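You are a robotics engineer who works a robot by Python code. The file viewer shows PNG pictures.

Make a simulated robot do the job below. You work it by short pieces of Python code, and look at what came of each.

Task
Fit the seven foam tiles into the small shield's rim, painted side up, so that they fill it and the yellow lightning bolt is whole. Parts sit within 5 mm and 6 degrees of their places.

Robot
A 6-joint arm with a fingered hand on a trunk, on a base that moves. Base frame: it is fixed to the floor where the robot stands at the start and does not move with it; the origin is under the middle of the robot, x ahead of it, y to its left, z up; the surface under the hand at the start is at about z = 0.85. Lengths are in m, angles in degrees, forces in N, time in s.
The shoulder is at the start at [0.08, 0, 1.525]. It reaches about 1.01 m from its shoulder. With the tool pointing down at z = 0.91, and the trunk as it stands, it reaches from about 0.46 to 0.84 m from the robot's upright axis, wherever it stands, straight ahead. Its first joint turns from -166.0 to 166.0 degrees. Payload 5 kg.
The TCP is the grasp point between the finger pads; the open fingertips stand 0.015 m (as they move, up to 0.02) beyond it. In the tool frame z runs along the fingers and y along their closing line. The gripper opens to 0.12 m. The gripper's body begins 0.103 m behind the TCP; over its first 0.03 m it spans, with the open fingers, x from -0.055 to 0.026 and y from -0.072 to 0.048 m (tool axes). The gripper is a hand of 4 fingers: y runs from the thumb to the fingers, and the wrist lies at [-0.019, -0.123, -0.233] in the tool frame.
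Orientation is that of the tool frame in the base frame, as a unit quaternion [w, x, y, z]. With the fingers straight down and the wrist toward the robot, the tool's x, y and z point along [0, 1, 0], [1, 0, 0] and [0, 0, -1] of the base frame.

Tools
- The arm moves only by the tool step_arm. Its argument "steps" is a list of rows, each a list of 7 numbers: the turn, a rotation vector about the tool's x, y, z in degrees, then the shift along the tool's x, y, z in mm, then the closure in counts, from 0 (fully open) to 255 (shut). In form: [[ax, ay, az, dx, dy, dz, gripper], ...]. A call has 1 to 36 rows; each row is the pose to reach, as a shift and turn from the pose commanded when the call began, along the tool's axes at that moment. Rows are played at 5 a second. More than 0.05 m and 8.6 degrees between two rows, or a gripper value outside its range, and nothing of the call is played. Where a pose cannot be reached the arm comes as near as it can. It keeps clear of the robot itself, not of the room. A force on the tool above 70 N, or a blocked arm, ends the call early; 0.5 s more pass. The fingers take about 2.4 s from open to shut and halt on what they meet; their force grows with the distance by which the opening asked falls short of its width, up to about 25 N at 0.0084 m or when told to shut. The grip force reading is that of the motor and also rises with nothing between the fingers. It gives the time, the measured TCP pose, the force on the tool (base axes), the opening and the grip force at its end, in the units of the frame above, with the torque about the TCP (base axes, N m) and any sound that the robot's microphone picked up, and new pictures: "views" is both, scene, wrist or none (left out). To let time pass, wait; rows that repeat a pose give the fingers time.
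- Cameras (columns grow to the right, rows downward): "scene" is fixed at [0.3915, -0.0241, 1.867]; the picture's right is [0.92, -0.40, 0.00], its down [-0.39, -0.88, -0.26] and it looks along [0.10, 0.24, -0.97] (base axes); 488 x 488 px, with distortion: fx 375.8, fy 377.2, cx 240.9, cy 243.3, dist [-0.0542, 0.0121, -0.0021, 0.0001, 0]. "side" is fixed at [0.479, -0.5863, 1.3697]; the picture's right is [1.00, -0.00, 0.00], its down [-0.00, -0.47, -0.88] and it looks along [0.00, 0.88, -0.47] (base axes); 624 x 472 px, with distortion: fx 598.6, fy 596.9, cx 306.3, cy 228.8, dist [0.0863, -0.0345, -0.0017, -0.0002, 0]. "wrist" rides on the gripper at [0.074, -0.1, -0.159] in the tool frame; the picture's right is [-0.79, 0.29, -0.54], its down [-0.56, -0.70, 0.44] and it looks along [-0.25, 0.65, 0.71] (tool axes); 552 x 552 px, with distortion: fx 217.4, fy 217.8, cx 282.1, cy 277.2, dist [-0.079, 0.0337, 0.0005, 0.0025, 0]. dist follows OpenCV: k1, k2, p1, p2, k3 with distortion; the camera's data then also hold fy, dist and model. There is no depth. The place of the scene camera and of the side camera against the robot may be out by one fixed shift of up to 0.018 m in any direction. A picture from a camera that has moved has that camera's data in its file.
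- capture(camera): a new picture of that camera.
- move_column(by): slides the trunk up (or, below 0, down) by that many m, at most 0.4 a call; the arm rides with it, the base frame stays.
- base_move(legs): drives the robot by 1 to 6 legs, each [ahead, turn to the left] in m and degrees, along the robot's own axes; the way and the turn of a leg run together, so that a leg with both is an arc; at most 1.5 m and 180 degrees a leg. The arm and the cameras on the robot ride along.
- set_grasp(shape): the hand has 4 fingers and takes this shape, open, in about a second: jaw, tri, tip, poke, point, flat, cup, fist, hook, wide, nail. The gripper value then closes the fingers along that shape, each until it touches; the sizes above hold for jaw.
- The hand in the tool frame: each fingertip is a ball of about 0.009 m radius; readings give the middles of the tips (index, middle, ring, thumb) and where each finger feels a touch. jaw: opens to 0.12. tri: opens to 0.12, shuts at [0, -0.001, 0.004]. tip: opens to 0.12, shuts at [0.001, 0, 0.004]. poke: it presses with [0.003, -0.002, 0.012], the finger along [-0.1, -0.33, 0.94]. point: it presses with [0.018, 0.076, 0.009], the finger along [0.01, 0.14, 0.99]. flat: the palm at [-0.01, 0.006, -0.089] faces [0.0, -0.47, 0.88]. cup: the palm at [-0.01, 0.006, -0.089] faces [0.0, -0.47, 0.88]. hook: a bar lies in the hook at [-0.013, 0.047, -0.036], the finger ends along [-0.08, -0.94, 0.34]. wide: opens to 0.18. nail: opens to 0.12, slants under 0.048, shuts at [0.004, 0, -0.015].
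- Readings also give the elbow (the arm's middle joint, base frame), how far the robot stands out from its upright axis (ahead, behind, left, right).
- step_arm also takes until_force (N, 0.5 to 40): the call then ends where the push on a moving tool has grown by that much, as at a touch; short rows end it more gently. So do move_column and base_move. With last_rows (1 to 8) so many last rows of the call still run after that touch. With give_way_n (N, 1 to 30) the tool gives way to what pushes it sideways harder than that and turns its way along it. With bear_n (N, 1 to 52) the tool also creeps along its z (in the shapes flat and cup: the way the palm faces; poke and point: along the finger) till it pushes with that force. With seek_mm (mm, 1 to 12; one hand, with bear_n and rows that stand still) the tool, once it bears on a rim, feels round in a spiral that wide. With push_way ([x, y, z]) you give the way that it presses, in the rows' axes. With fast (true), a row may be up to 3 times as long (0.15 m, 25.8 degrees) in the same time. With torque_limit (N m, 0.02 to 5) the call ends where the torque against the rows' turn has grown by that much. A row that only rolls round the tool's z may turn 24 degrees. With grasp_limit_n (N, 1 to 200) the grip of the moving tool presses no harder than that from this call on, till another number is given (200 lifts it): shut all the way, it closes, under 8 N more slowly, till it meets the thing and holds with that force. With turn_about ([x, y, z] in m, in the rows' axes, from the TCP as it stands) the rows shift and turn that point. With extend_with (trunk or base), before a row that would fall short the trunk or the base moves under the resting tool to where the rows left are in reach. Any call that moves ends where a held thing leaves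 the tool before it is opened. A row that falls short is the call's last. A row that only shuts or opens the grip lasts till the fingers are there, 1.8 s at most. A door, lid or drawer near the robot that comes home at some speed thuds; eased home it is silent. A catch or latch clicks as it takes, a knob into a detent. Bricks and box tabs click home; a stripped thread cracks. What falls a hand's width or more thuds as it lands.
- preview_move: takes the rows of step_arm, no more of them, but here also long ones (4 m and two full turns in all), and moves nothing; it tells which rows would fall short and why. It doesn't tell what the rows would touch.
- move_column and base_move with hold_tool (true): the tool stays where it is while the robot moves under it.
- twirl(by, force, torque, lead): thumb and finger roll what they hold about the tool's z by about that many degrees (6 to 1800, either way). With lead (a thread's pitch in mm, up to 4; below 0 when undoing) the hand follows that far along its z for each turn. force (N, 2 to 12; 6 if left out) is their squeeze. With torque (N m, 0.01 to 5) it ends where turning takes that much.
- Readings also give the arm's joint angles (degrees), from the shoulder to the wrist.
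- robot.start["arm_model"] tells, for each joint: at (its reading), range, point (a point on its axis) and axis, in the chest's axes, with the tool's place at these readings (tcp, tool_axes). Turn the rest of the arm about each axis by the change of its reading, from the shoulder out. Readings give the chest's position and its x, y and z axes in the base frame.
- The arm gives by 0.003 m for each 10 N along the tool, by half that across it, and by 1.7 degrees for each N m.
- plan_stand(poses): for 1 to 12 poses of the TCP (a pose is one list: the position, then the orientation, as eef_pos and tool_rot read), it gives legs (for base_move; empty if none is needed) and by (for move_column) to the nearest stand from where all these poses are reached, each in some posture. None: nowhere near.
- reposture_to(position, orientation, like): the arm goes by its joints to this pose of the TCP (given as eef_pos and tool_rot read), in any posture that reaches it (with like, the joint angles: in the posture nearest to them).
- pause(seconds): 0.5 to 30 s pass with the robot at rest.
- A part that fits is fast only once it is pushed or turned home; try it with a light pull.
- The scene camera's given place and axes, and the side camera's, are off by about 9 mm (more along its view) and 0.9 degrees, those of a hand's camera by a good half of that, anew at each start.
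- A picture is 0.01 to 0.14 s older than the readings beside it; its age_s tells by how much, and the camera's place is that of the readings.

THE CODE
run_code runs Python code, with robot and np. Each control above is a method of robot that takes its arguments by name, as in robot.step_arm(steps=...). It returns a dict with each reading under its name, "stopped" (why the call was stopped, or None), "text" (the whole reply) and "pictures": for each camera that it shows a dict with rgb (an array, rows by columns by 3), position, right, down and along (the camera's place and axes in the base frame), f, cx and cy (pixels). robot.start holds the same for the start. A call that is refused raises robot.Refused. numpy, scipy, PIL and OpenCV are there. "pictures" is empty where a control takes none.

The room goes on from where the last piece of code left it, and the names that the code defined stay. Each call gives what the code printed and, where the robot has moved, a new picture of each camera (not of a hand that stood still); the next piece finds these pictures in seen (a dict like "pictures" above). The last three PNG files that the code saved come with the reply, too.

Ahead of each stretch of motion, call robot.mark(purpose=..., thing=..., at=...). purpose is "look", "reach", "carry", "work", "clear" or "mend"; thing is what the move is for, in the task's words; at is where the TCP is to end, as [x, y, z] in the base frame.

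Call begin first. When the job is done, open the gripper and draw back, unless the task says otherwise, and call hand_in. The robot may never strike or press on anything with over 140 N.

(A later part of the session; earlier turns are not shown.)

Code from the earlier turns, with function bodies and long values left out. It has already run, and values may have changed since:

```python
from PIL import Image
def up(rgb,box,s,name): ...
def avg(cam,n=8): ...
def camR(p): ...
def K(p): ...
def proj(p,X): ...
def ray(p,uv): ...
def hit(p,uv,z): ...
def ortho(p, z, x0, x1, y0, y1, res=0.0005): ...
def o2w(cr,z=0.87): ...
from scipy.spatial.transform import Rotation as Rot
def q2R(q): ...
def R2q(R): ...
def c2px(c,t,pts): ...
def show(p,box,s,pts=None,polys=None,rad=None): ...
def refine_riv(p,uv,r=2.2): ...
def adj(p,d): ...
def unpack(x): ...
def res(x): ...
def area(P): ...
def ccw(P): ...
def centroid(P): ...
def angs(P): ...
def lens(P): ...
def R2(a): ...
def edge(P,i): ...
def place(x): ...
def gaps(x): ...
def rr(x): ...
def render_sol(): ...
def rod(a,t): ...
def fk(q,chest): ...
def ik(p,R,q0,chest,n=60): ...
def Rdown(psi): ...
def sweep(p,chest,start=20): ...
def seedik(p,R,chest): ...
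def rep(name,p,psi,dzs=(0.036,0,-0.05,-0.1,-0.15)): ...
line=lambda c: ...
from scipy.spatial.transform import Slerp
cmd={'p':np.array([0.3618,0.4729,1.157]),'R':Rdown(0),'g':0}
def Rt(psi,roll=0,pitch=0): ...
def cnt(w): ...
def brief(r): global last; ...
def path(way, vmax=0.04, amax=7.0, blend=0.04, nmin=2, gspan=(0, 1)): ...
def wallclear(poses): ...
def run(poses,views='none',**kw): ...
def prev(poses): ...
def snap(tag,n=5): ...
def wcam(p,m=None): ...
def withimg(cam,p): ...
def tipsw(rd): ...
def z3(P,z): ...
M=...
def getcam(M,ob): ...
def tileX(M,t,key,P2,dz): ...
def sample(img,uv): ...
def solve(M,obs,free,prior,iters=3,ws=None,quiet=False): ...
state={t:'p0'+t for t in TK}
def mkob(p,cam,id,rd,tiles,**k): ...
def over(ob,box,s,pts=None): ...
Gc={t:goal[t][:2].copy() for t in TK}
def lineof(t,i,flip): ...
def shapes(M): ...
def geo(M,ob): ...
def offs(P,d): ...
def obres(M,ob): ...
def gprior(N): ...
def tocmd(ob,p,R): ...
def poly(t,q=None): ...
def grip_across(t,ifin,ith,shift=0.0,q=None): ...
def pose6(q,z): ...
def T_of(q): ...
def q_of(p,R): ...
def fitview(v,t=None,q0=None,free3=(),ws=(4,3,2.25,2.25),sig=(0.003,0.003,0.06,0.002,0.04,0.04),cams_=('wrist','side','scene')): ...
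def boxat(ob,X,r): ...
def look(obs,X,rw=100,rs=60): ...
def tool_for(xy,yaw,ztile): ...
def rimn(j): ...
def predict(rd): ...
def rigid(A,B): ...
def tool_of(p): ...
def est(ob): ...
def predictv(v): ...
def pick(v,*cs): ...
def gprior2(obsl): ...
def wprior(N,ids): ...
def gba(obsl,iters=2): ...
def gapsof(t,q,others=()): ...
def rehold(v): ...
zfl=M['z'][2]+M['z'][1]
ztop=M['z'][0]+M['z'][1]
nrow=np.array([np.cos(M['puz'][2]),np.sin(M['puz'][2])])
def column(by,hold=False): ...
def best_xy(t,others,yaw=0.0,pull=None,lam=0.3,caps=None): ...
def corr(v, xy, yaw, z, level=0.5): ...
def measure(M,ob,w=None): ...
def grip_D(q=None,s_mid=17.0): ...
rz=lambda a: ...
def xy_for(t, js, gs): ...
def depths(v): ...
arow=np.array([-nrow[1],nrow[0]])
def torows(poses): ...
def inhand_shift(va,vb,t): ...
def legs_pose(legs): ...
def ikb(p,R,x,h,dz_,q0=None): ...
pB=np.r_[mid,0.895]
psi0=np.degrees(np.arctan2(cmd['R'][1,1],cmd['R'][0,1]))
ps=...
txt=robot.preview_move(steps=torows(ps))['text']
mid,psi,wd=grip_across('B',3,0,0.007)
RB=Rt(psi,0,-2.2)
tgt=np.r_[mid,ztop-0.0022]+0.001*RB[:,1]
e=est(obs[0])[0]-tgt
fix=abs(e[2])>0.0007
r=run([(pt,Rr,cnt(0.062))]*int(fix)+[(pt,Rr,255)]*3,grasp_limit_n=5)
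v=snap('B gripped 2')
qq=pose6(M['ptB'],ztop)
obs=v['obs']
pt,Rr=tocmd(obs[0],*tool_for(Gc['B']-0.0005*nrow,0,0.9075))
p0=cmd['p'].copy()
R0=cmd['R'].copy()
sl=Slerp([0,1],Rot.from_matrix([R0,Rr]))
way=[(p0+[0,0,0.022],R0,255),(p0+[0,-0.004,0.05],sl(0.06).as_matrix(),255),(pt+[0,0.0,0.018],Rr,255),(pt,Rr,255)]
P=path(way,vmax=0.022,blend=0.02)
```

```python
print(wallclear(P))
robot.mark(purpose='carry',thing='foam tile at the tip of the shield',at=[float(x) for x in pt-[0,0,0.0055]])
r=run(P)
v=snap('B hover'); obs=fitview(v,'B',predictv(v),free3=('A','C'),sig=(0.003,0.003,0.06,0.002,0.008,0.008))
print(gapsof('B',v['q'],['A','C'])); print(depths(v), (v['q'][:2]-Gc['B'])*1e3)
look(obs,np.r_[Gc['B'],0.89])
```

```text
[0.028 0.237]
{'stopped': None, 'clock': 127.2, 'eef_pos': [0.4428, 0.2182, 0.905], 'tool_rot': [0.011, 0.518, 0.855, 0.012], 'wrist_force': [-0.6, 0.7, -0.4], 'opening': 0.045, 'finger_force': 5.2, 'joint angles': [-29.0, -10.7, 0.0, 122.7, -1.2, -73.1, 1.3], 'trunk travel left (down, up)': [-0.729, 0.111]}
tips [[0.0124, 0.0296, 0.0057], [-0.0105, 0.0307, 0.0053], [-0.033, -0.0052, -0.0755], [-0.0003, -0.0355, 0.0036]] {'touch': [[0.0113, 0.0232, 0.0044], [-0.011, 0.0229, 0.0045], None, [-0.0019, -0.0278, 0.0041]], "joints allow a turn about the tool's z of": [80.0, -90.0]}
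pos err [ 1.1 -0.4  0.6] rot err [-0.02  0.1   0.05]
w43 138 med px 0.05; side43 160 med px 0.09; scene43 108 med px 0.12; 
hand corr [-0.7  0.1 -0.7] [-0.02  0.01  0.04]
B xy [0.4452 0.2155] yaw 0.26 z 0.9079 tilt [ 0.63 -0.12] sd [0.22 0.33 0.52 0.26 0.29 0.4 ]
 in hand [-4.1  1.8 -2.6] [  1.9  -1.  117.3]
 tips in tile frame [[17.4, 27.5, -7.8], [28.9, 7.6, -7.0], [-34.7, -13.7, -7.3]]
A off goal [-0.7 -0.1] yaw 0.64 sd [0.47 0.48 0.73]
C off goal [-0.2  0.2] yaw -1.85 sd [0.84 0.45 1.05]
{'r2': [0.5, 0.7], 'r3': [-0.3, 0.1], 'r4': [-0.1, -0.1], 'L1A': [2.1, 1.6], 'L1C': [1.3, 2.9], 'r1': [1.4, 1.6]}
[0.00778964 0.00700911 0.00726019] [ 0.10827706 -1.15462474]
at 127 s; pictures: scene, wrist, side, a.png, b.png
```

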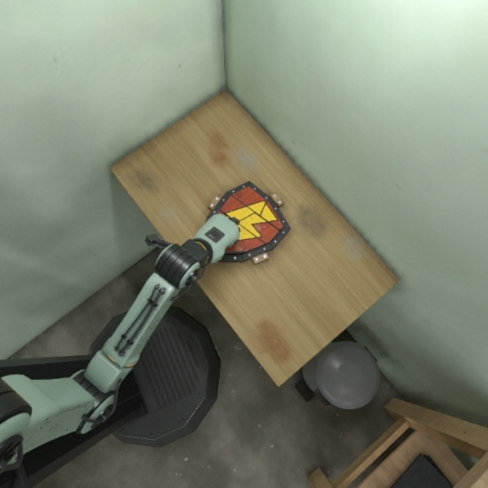

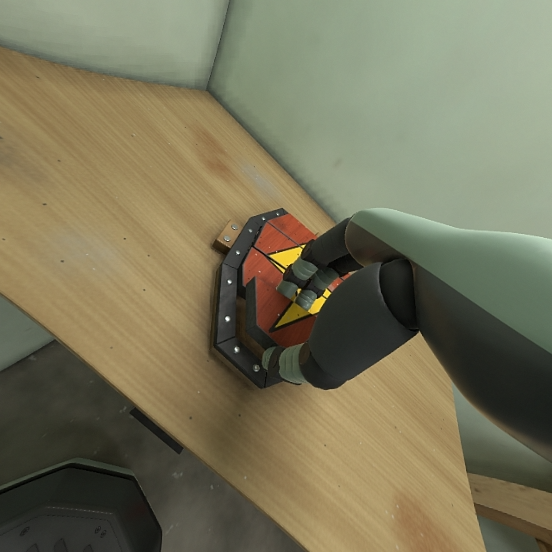

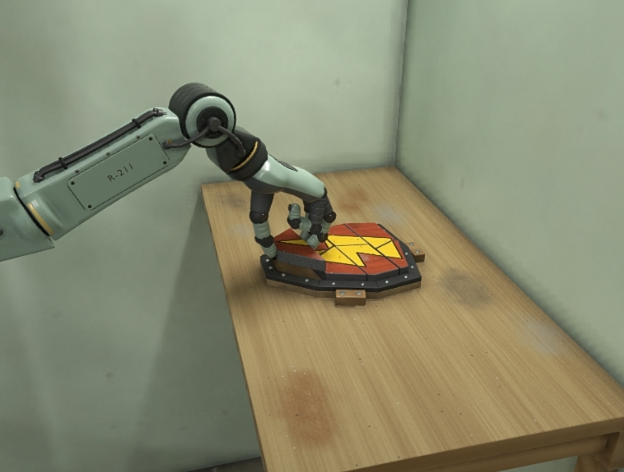

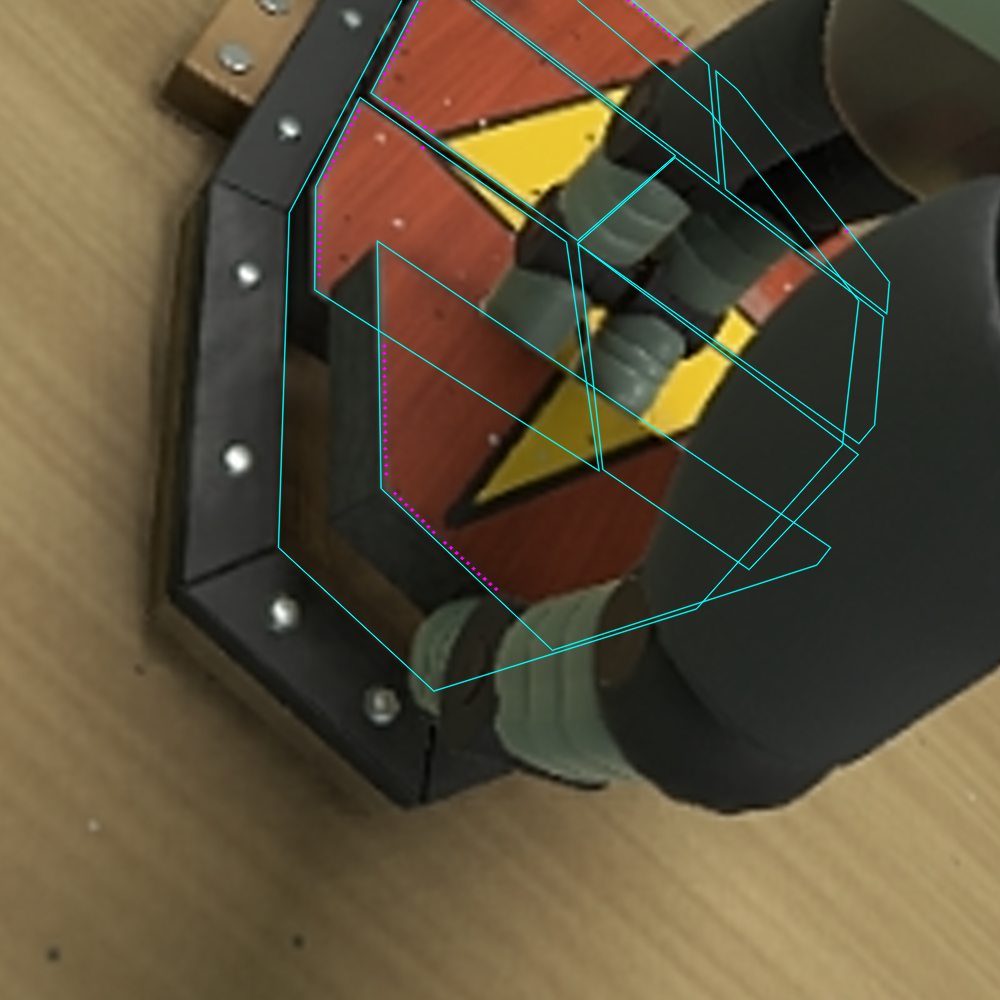

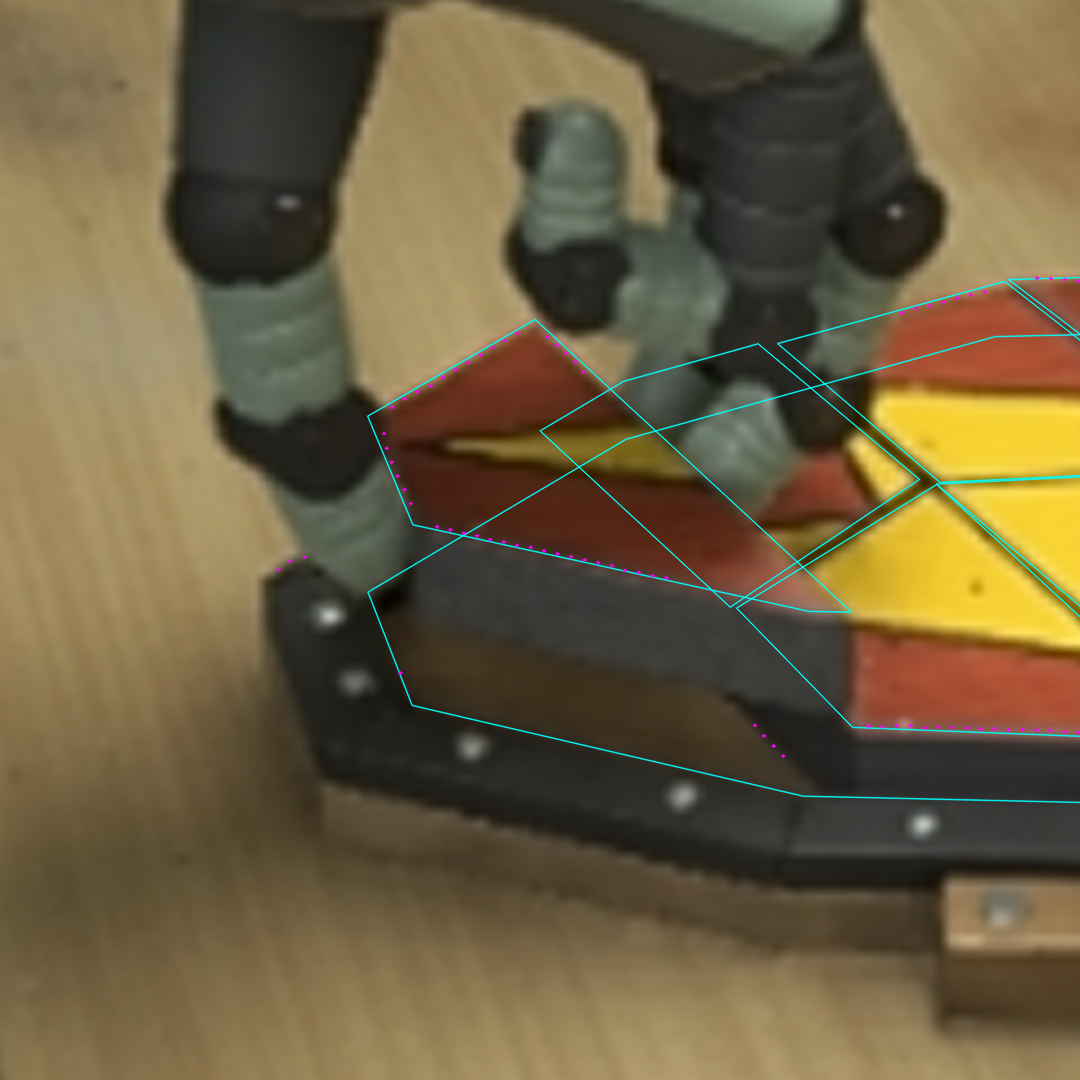

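```python
G=Gc['B']
p1,R1=corr(v,G-0.0003*nrow-0.0002*arow,0,0.9045)
p2,R2=corr(v,G-0.0002*nrow-0.0002*arow,0,0.9020)
p3,R3=corr(v,G+0.0018*nrow-0.0002*arow,0,0.9018)
print(((p3-cmd['p'])*1e3).round(1))
r=run([(p1,R1,255),(p2,R2,255),(p3,R3,255)],until_force=2.5)
v=snap('B low'); obs=fitview(v,'B',predictv(v),free3=('A','C'),sig=(0.003,0.003,0.06,0.002,0.008,0.008))
d=(v['q'][:2]-G)*1e3
print(gapsof('B',v['q'],['A','C'])); print(depths(v), d, d@nrow, d@arow)
look(obs,np.r_[Gc['B'],0.89])
```

```text
[ 1.6  1.8 -6.1]
{'stopped': None, 'clock': 128.3, 'eef_pos': [0.4445, 0.2192, 0.8987], 'tool_rot': [0.01, 0.518, 0.855, 0.013], 'wrist_force': [-0.6, -0.1, 0.3], 'opening': 0.045, 'finger_force': 5.2, 'joint angles': [-29.1, -10.6, 0.0, 121.5, -1.3, -72.0, 1.5], 'trunk travel left (down, up)': [-0.729, 0.111]}
tips [[0.0124, 0.0296, 0.0057], [-0.0105, 0.0307, 0.0053], [-0.033, -0.0052, -0.0755], [-0.0003, -0.0355, 0.0036]] {'touch': [[0.0106, 0.0232, 0.0038], [-0.0105, 0.0234, 0.0042], None, [-0.0027, -0.0264, 0.0038]], "joints allow a turn about the tool's z of": [80.0, -90.0]}
pos err [ 1.2 -1.2  0.3] rot err [0.45 0.08 0.31]
Traceback (most recent call last):
  File "code15", line 108, in solve
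    for ob in obs: measure(M,ob,ws[it] if ws else None)
                   ~~~~~~~^^^^^^^^^^^^^^^^^^^^^^^^^^^^^
  File "code34", line 7, in measure
    cam=getcam(M,ob); G=geo(M,ob)
                        ~~~^^^^^^
  File "code16", line 30, in geo
    s=SH[t]; n=len(s); X=tileX(M,t,key,np.vstack([offs(s,-M['z'][5]),s]),0)
                         ~~~~~^^^^^^^^^^^^^^^^^^^^^^^^^^^^^^^^^^^^^^^^^^^^^
  File "code15", line 23, in tileX
    return np.c_[P2@R2(q[2]).T+q[:2],np.full(len(P2),z+dz)]
                    ~~^^^^^^
TypeError: 'numpy.ndarray' object is not callable
at 128 s; pictures: scene, wrist, side
```

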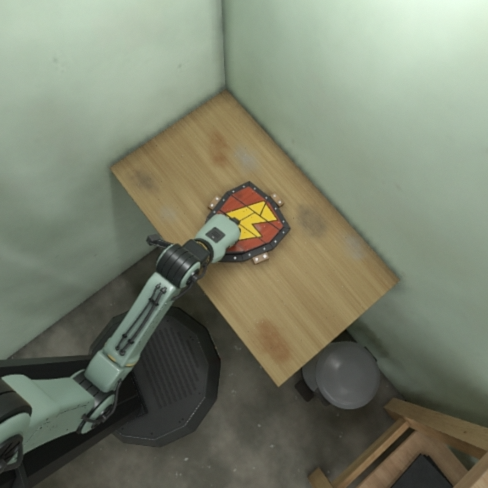

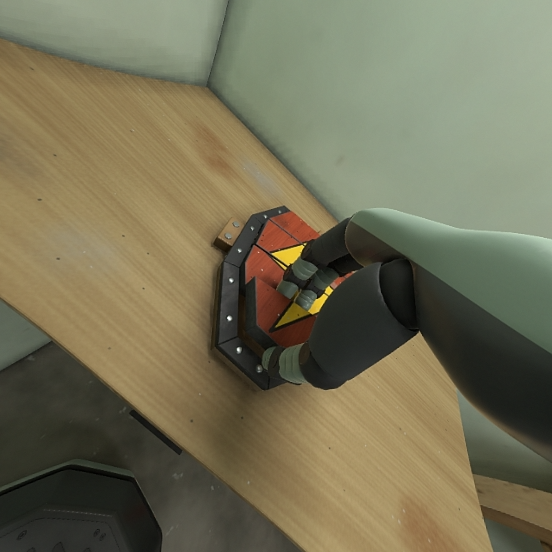

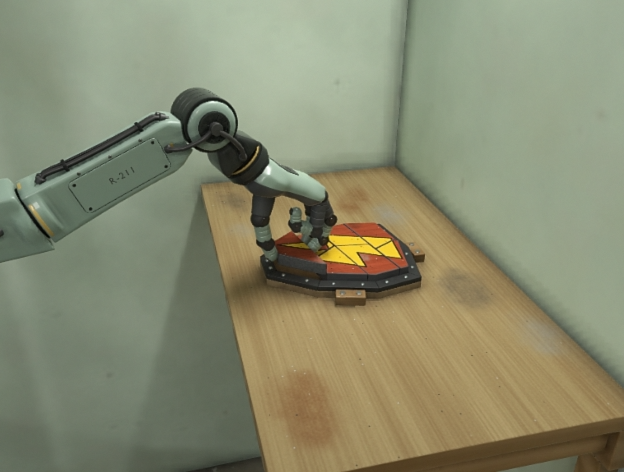

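```python
def R2(a):
    c,s=np.cos(a),np.sin(a); return np.array([[c,-s],[s,c]])
obs=fitview(v,'B',predictv(v),free3=('A','C'),sig=(0.003,0.003,0.06,0.002,0.008,0.008))
dd=(v['q'][:2]-Gc['B'])*1e3
print(gapsof('B',v['q'],['A','C'])); print(depths(v), dd, dd@nrow, dd@arow)
look(obs,np.r_[Gc['B'],0.89])
```

```text
w44 166 med px 0.08; side44 153 med px 0.09; scene44 109 med px 0.12; 
hand corr [-0.2  0.2 -0.2] [-0.01 -0.03  0.05]
B xy [0.4469 0.2165] yaw 0.21 z 0.9013 tilt [ 0.8 -0.1] sd [0.22 0.32 0.53 0.25 0.29 0.39]
 in hand [-4.1  1.8 -2.5] [  2.   -0.9 117.3]
 tips in tile frame [[17.3, 27.4, -7.8], [28.8, 7.5, -6.9], [-34.7, -13.8, -7.1]]
A off goal [-1.1 -0.8] yaw 0.84 sd [0.29 0.26 0.53]
C off goal [-0.2  0.6] yaw -0.15 sd [4.   0.44 1.07]
{'r2': [2.4, 2.5], 'r3': [1.3, 1.5], 'r4': [0.8, 0.9], 'L1A': [-0.3, -1.1], 'L1C': [0.2, 0.5], 'r1': [2.1, 2.3]}
[0.00778364 0.00694124 0.00711867] [ 1.75404784 -0.18424505] 1.4570556164773125 -0.9937902110713688
at 128 s; pictures: a.png, b.png
```

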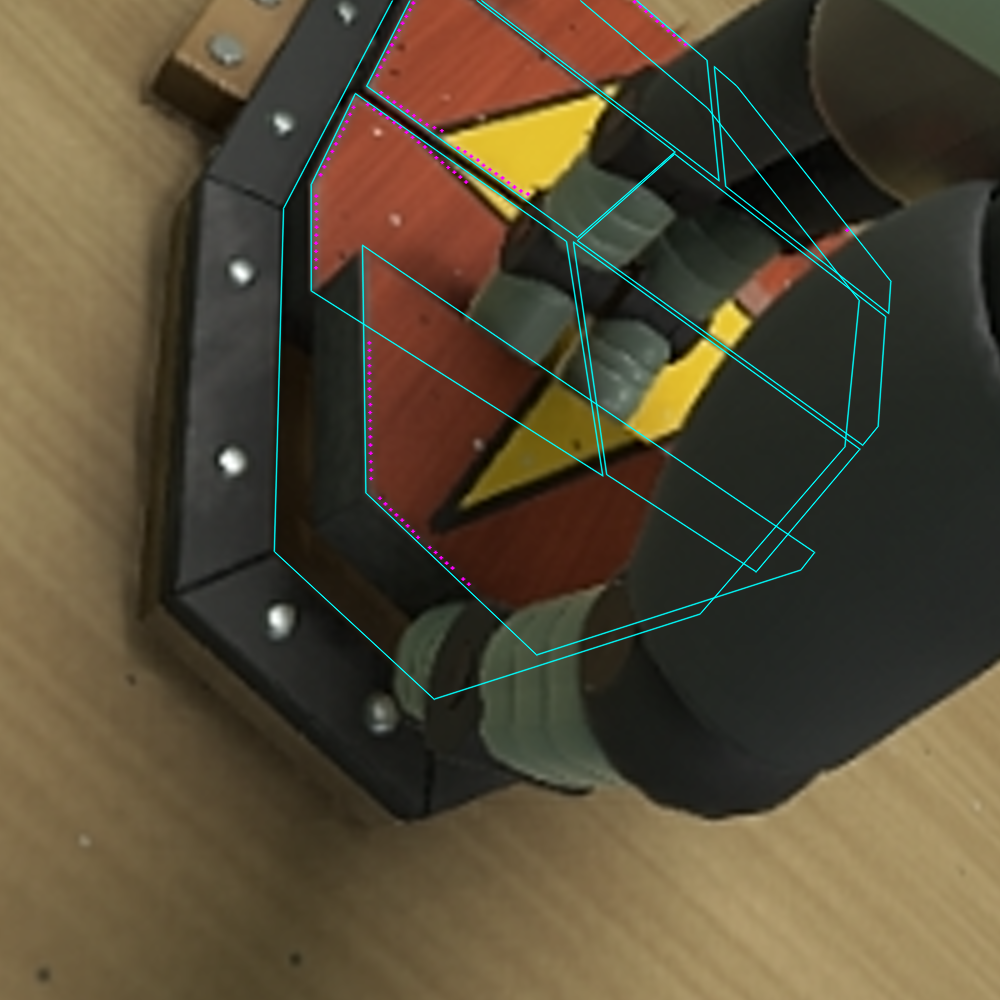

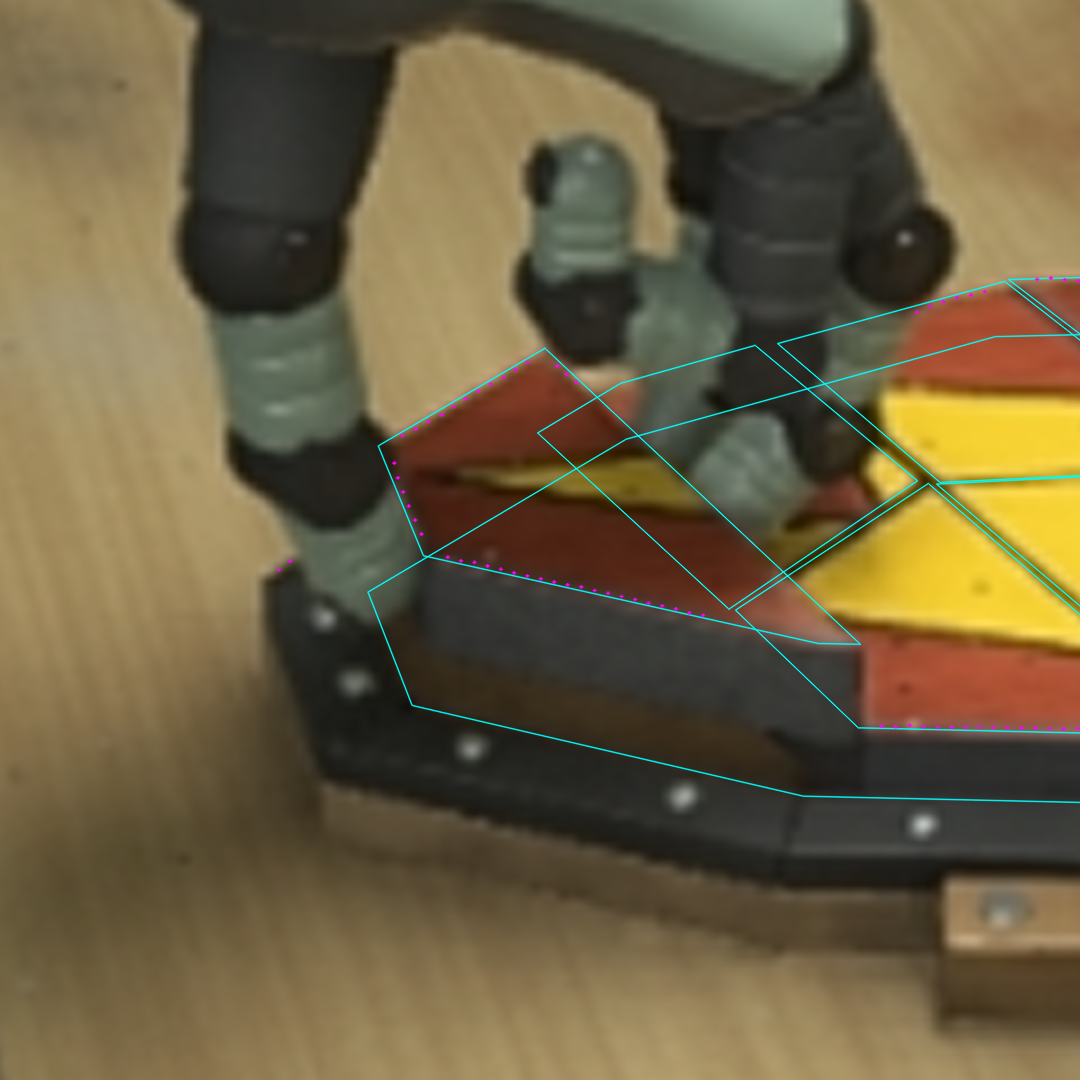

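```python
pc=cmd['p']+np.r_[0.0007*arow+0.0003*nrow,0]; Rc=cmd['R'].copy()
r=run([(pc,Rc,255),(pc,Rc,255)])
robot.mark(purpose='clear',thing='foam tile at the tip of the shield',at=[float(x) for x in pc])
r=run([(pc,Rc,cnt(0.058))])
print(r['text'][-600:])
q0=v['q'].copy(); q0[3]=zfl; q0[4:]=0
v=snap('B released'); obs=fitview(v,'B',q0,sig=(0.003,0.003,0.06,0.006,0.1,0.1))
dd=(v['q'][:2]-Gc['B'])*1e3
print(gapsof('B',v['q'],['A','C'])); print(dd, dd@nrow, dd@arow)
look(obs,np.r_[Gc['B'],0.885])
```

```text
{'stopped': None, 'clock': 128.8, 'eef_pos': [0.4447, 0.2217, 0.8989], 'tool_rot': [0.01, 0.518, 0.855, 0.013], 'wrist_force': [-1.2, -0.7, -0.1], 'opening': 0.045, 'finger_force': 5.3, 'joint angles': [-29.2, -10.5, 0.0, 121.4, -1.4, -72.0, 1.6], 'trunk travel left (down, up)': [-0.729, 0.111]}
tips [[0.0124, 0.0296, 0.0057], [-0.0105, 0.0307, 0.0053], [-0.033, -0.0052, -0.0755], [-0.0003, -0.0355, 0.0036]] {'touch': [[0.0118, 0.0229, 0.0037], [-0.012, 0.0233, 0.0041], None, [-0.0015, -0.0269, 0.0042]], "joints allow a turn about the tool's z of": [80.0, -90.0]}
pos err [1.5 0.5 0.5] rot err [0.45 0.08 0.31]
{'stopped': None, 'clock': 130.3, 'eef_pos': [0.4447, 0.2218, 0.8989], 'tool_rot': [0.01, 0.518, 0.855, 0.013], 'wrist_force': [-0.3, -0.5, -0.1], 'opening': 0.057, 'finger_force': 0.1, 'joint angles': [-29.2, -10.5, 0.0, 121.4, -1.4, -72.0, 1.6], 'trunk travel left (down, up)': [-0.729, 0.111]}
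tips [[0.0113, 0.0369, 0.0046], [-0.011, 0.0379, 0.0052], [-0.0329, -0.0092, -0.0659], [0.0009, -0.0391, 0.0042]] {'mean force': [0.04, 0.03, -0.1], "joints allow a turn about the tool's z of": [80.0, -90.0]}
pos err [1.5 0.6 0.5] rot err [0.45 0.08 0.31]
e: [0.04, 0.03, -0.1]
torque: [0.0, -0.02, 0.03]
opening: 0.057
finger_force: 0.1
shape: tri
fingertips: [[0.0113, 0.0369, 0.0046], [-0.011, 0.0379, 0.0052], [-0.0329, -0.0092, -0.0659], [0.0009, -0.0391, 0.0042]]
joint angles: [-29.2, -10.5, 0.0, 121.4, -1.4, -72.0, 1.6]
elbow: [0.0448, -0.0185, 1.0417]
joints allow a turn about the tool's z of: [80.0, -90.0]
trunk travel left (down, up): [-0.729, 0.111]
robot x, y, heading: [0.0009, -0.0004, -0.2]
stands out: [0.525, 0.296, 0.338, 0.338]
chest position: [0.0014, -0.0008, 1.4495]
chest axes: [[1.0, 0.0, 0.0], [0.0, 1.0, 0.0], [0.0, 0.0, 1.0]]
w45 181 med px 0.11; side45 154 med px 0.11; scene45 111 med px 0.13; 
hand corr [-0.6 -1.8 -0. ] [ 0.06 -0.11  0.02]
B xy [0.4449 0.2171] yaw -0.07 z 0.8836 tilt [-0.35  0.19] sd [0.24 0.33 0.44 0.23 0.43 0.56]
 in hand [-3.3 -0.8 14.8] [  1.6  -2.3 117.5]
 tips in tile frame [[26.3, 30.2, 11.7], [37.5, 10.9, 11.2], [-36.3, -14.2, 9.0]]
{'r2': [0.7, 0.7], 'r3': [1.2, 1.1], 'r4': [1.2, 1.2], 'L1A': [1.2, 0.1], 'L1C': [2.0, 2.1], 'r1': [0.4, 0.4]}
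[-0.20976089  0.46014278] 0.033456210075722186 0.5045906197886563
at 130 s; pictures: scene, wrist, side, a.png, b.png
```

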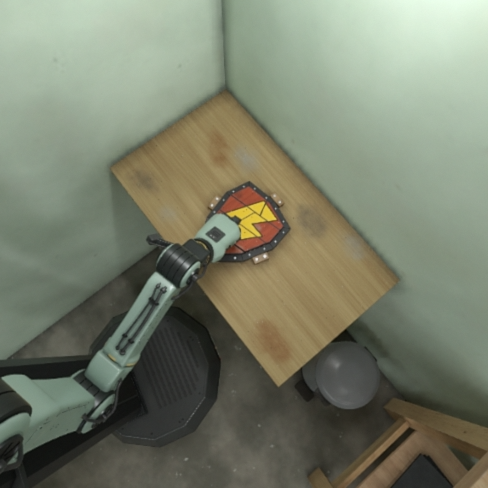

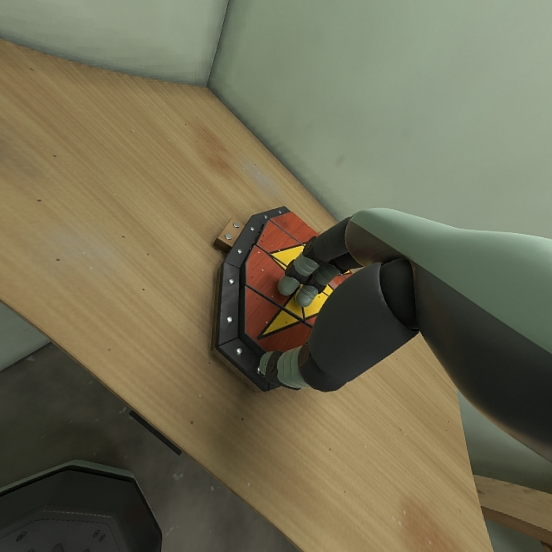

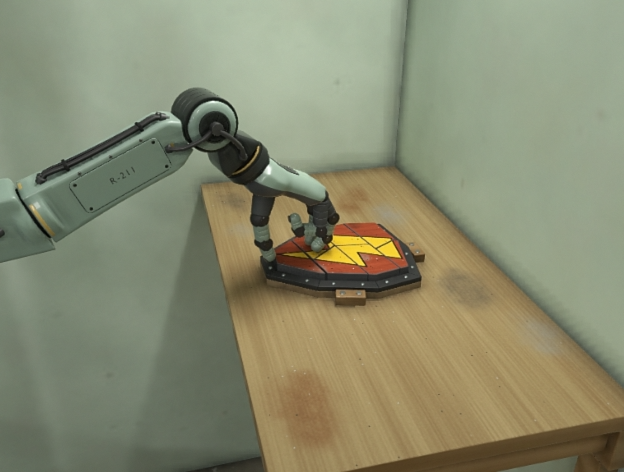

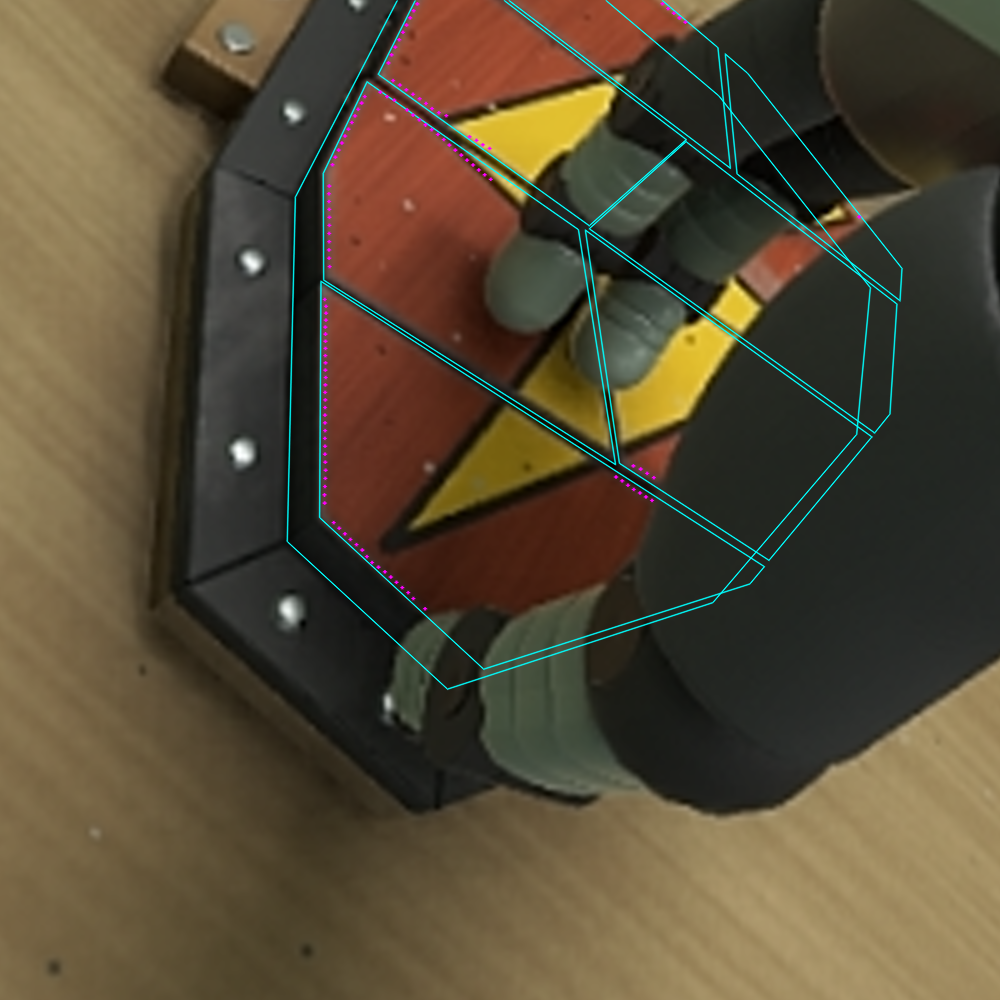

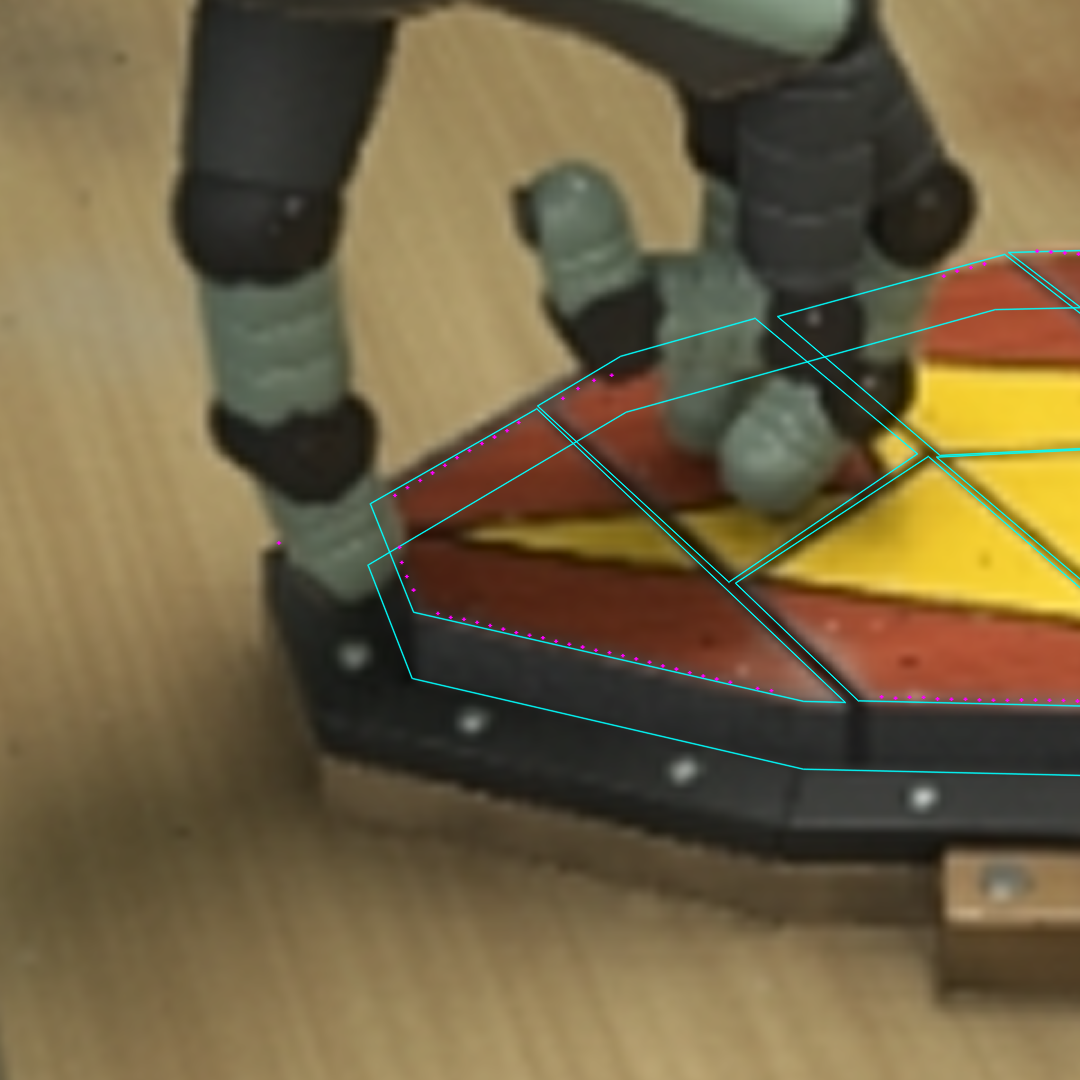

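```python
M['pfB']=v['q'][:3].copy(); state['B']='pfB'
pe_=cmd['p']+np.r_[-0.085*nrow+0.05*arow,0.14]
Pw=path([(cmd['p']+[0,0,0.045],cmd['R'],cmd['g']),(pe_,cmd['R'],0)],vmax=0.035,blend=0.04)
for p,R,g in Pw: print(p.round(3),round(g))
print(wallclear(Pw)); prev(Pw)
```

```text
[0.443 0.221 0.906] 132
[0.443 0.221 0.929] 132
[0.432 0.222 0.954] 117
[0.41  0.222 0.975] 88
[0.388 0.223 0.996] 58
[0.367 0.224 1.017] 29
[0.35  0.225 1.033] 7
[0.345 0.225 1.038] 0
[0.289 0.254]
would fall short: row 7, 8 (row 7: joint 3 at its end (1 is at the shoulder); short by 0.006 m and 0.0 degrees; the last pose is in reach with the trunk moved by 0.05 m; with extend_with the robot looks for a place from which the rows are in reach)
fingertips at the last pose, as now bent (base frame): [[0.374, 0.252, 1.035], [0.385, 0.232, 1.035], [0.352, 0.19, 1.105], [0.312, 0.206, 1.033]]
at 130 s; pictures: scene, wrist, side
```

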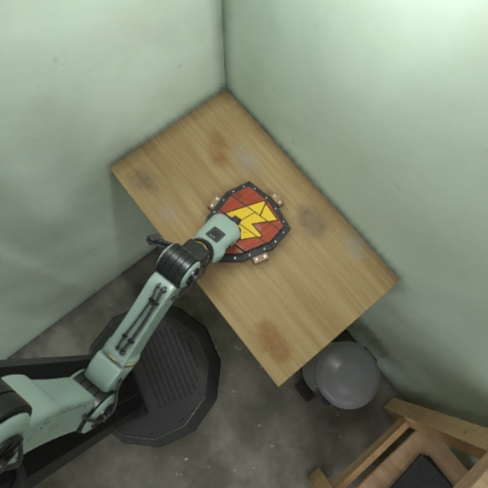

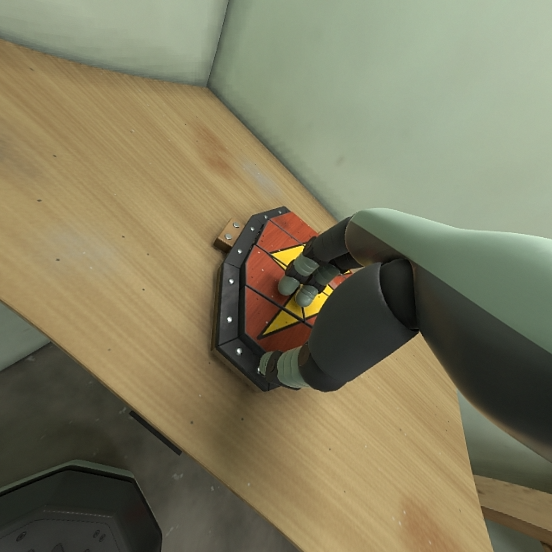

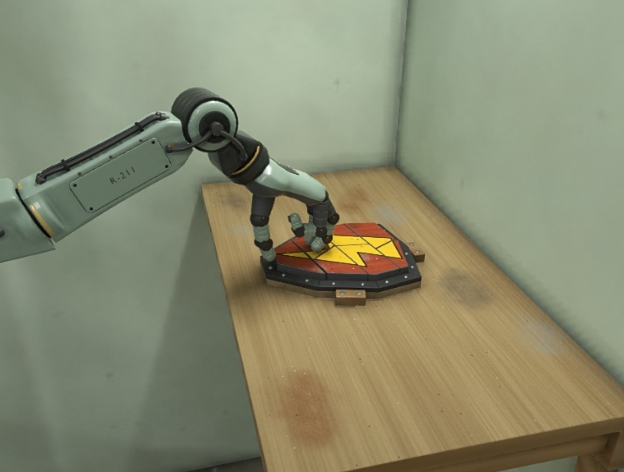

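```python
pe_=np.array([0.355,0.275,1.02])
Pw=path([(cmd['p']+[0,0,0.045],cmd['R'],cmd['g']),(pe_,cmd['R'],0)],vmax=0.035,blend=0.04)
print(wallclear(Pw))
pv=robot.preview_move(steps=torows(Pw)); print(pv['text'][:200])
if 'every row is in reach' in pv['text']:
    robot.mark(purpose='clear',thing='shield with the seven foam tiles',at=[float(x) for x in pe_])
    r=run(Pw)
    v=snap('final'); obs=fitview(v,None,None,free3=tuple('ABCDEFG'))
    look(obs,np.r_[0.53,0.25,0.884],rw=110,rs=100)
    im=v['scene']['rgb']; Image.fromarray(np.clip(im,0,255).astype(np.uint8)[170:280,190:300]).resize((990,990),Image.BICUBIC).save('c.png')
```

```text
[0.243 0.254]
every row is in reach
fingertips at the last pose, as now bent (base frame): [[0.384, 0.302, 1.016], [0.396, 0.282, 1.017], [0.362, 0.24, 1.086], [0.322, 0.257, 1.015]]
{'stopped': None, 'clock': 132.2, 'eef_pos': [0.3574, 0.2741, 1.0194], 'tool_rot': [0.011, 0.52, 0.854, 0.011], 'wrist_force': [0.0, 0.0, 0.6], 'opening': 0.1006, 'finger_force': 0.0, 'joint angles': [-49.5, -6.8, 0.0, 140.8, -14.0, -97.4, 15.5], 'trunk travel left (down, up)': [-0.729, 0.111]}
tips [[0.0115, 0.0586, 0.0052], [-0.0108, 0.0584, 0.0048], [-0.0336, -0.0081, -0.0661], [-0.0002, -0.0589, 0.004]] {"joints allow a turn about the tool's z of": [40.0, -70.0]}
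pos err [ 2.4 -0.9 -0.6] rot err [0.2  0.1  0.05]
w46 68 med px 0.05; side46 176 med px 0.06; scene46 150 med px 0.11; 
hand corr [ 0.2 -0.5 -0.4] [-0.01  0.04 -0.03]
A off goal [0.4 0.3] yaw 1.02 sd [0.84 0.9  1.36]
B off goal [-0.2  0.3] yaw 0.05 sd [0.19 0.28 0.57]
C off goal [-0.1  1. ] yaw -0.03 sd [4.   0.42 1.03]
D off goal [ 0.6 -0.2] yaw -0.07 sd [0.22 0.69 0.59]
E off goal [0.1 0.2] yaw -0.70 sd [1.41 0.62 1.44]
F off goal [ 0.8 -0.6] yaw 0.54 sd [3.43 2.07 0.92]
G off goal [0.2 0.4] yaw 0.34 sd [0.36 0.41 0.8 ]
at 133 s; pictures: scene, wrist, side, a.png, b.png, c.png
```

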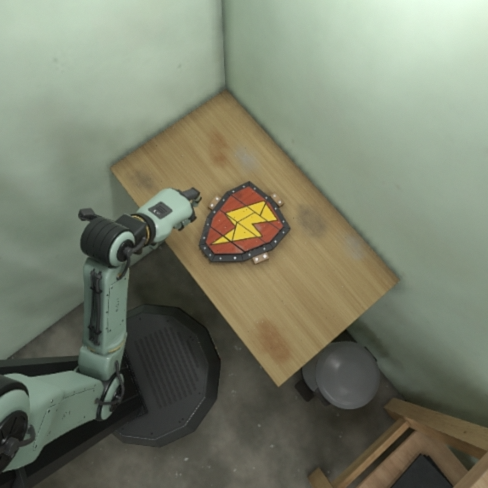

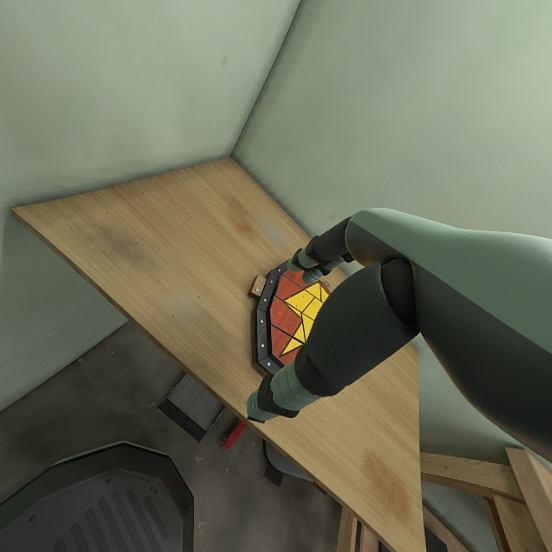

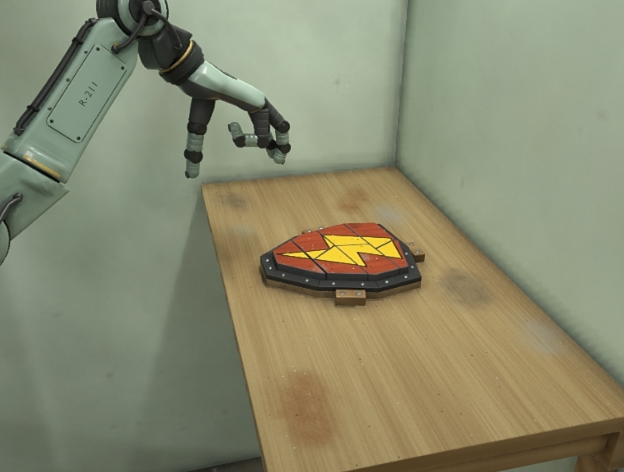

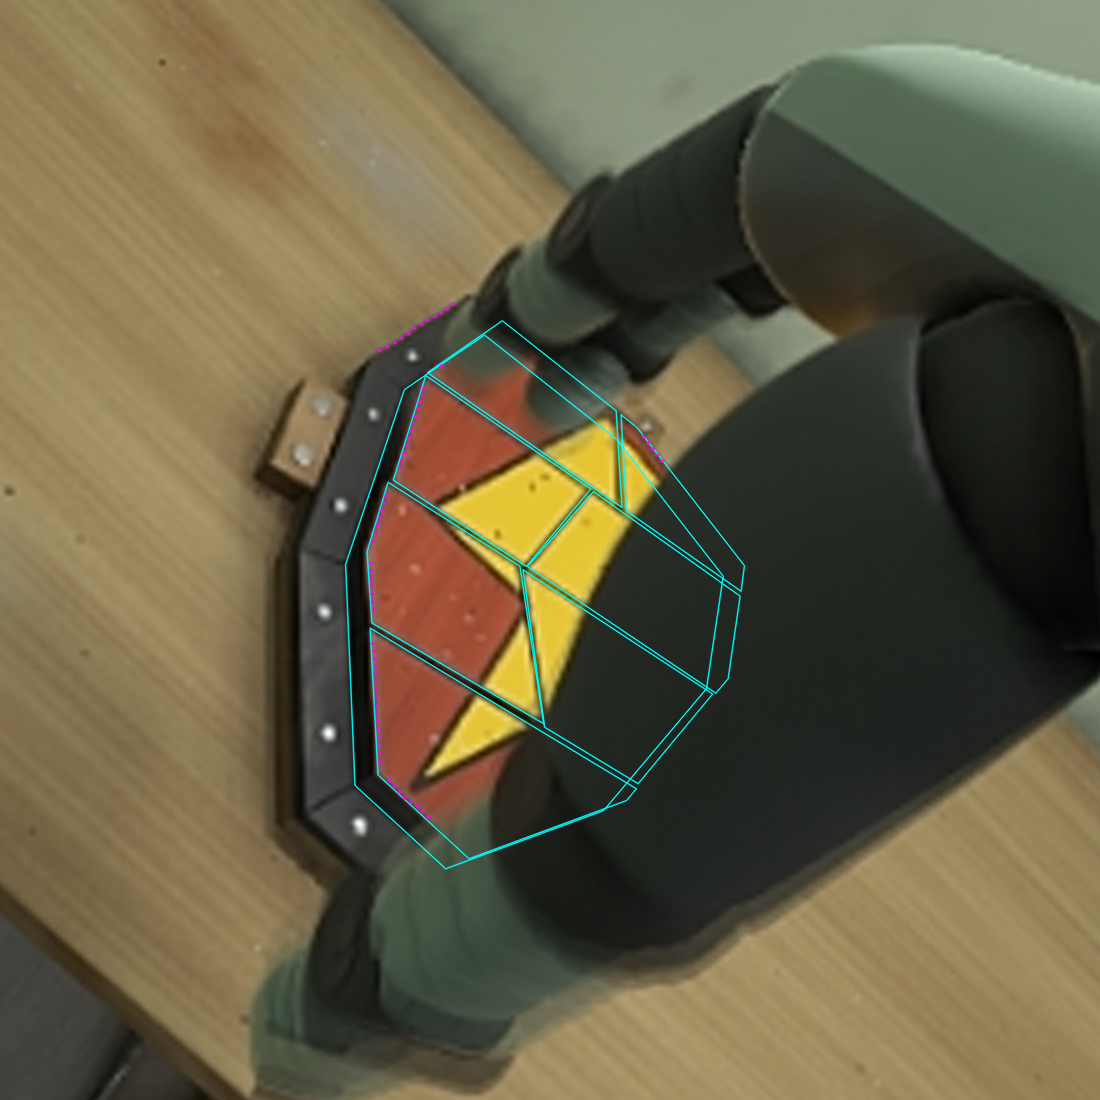

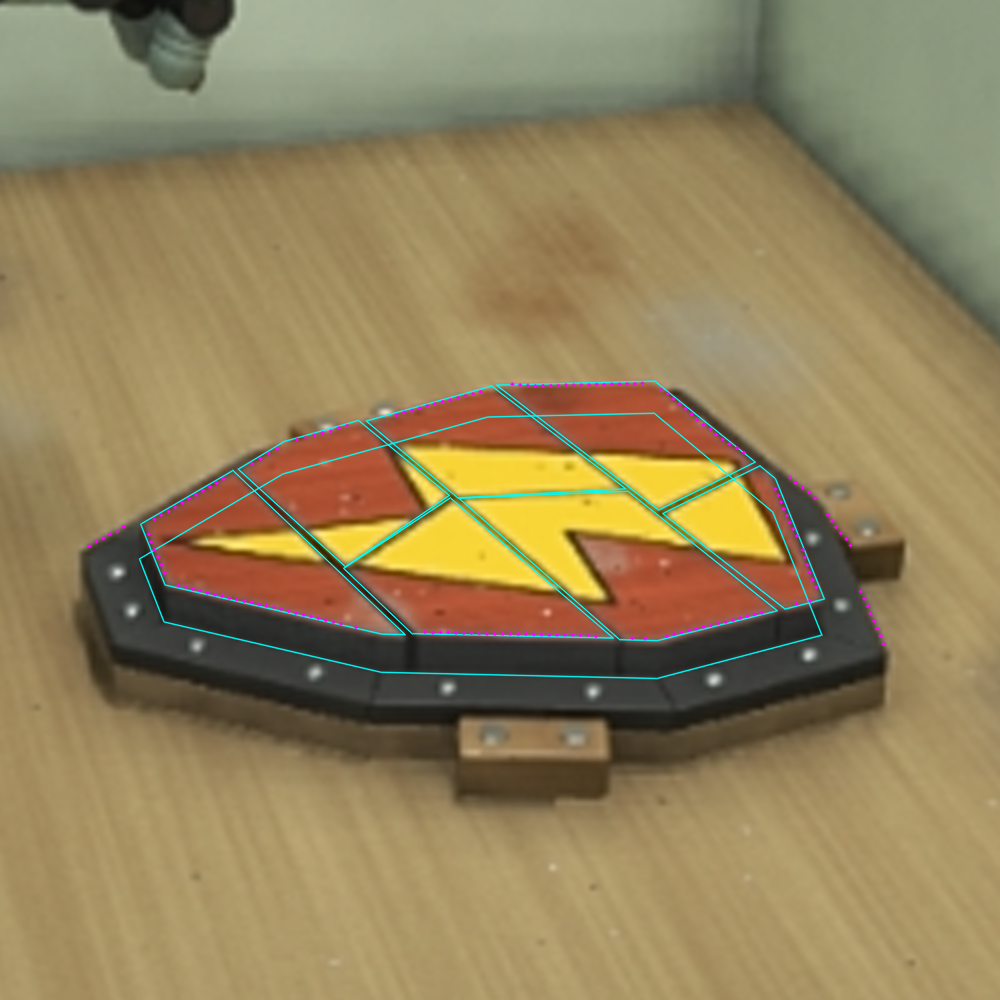

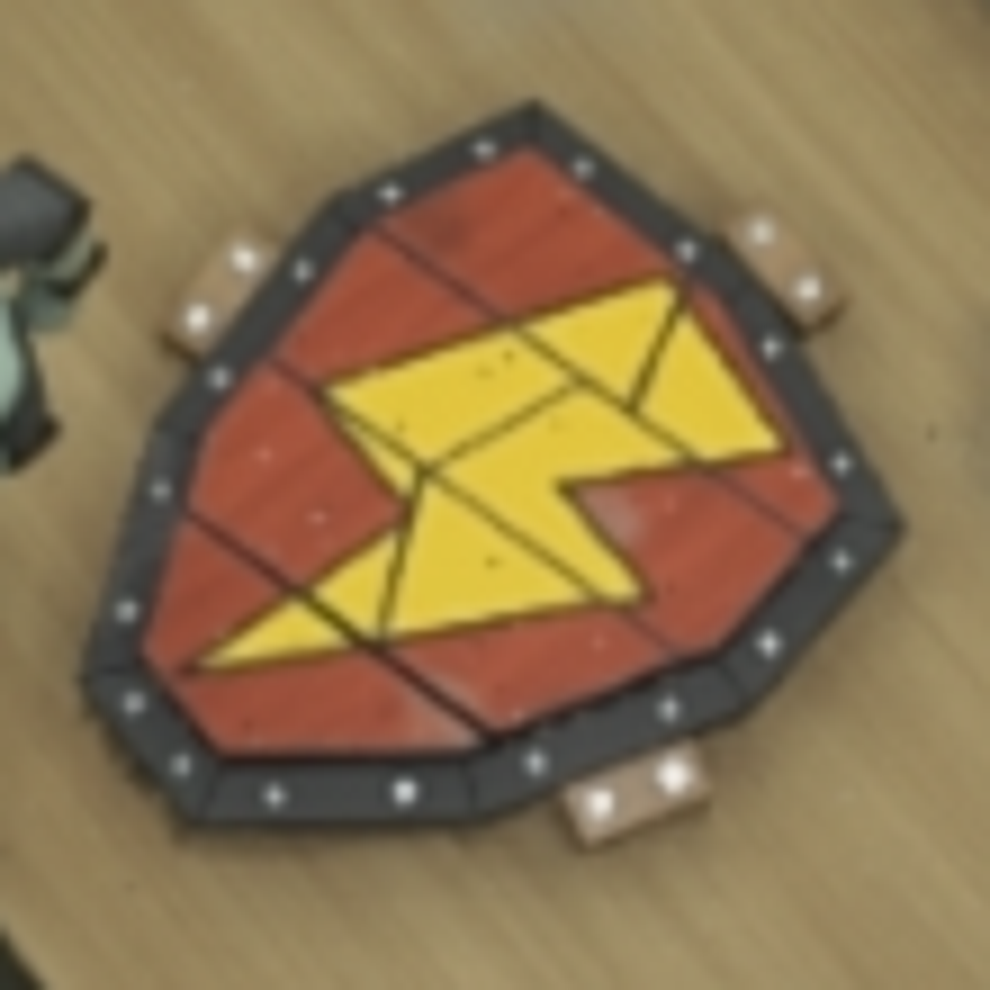

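Request:
hand_in()

```text
Handed in.
```

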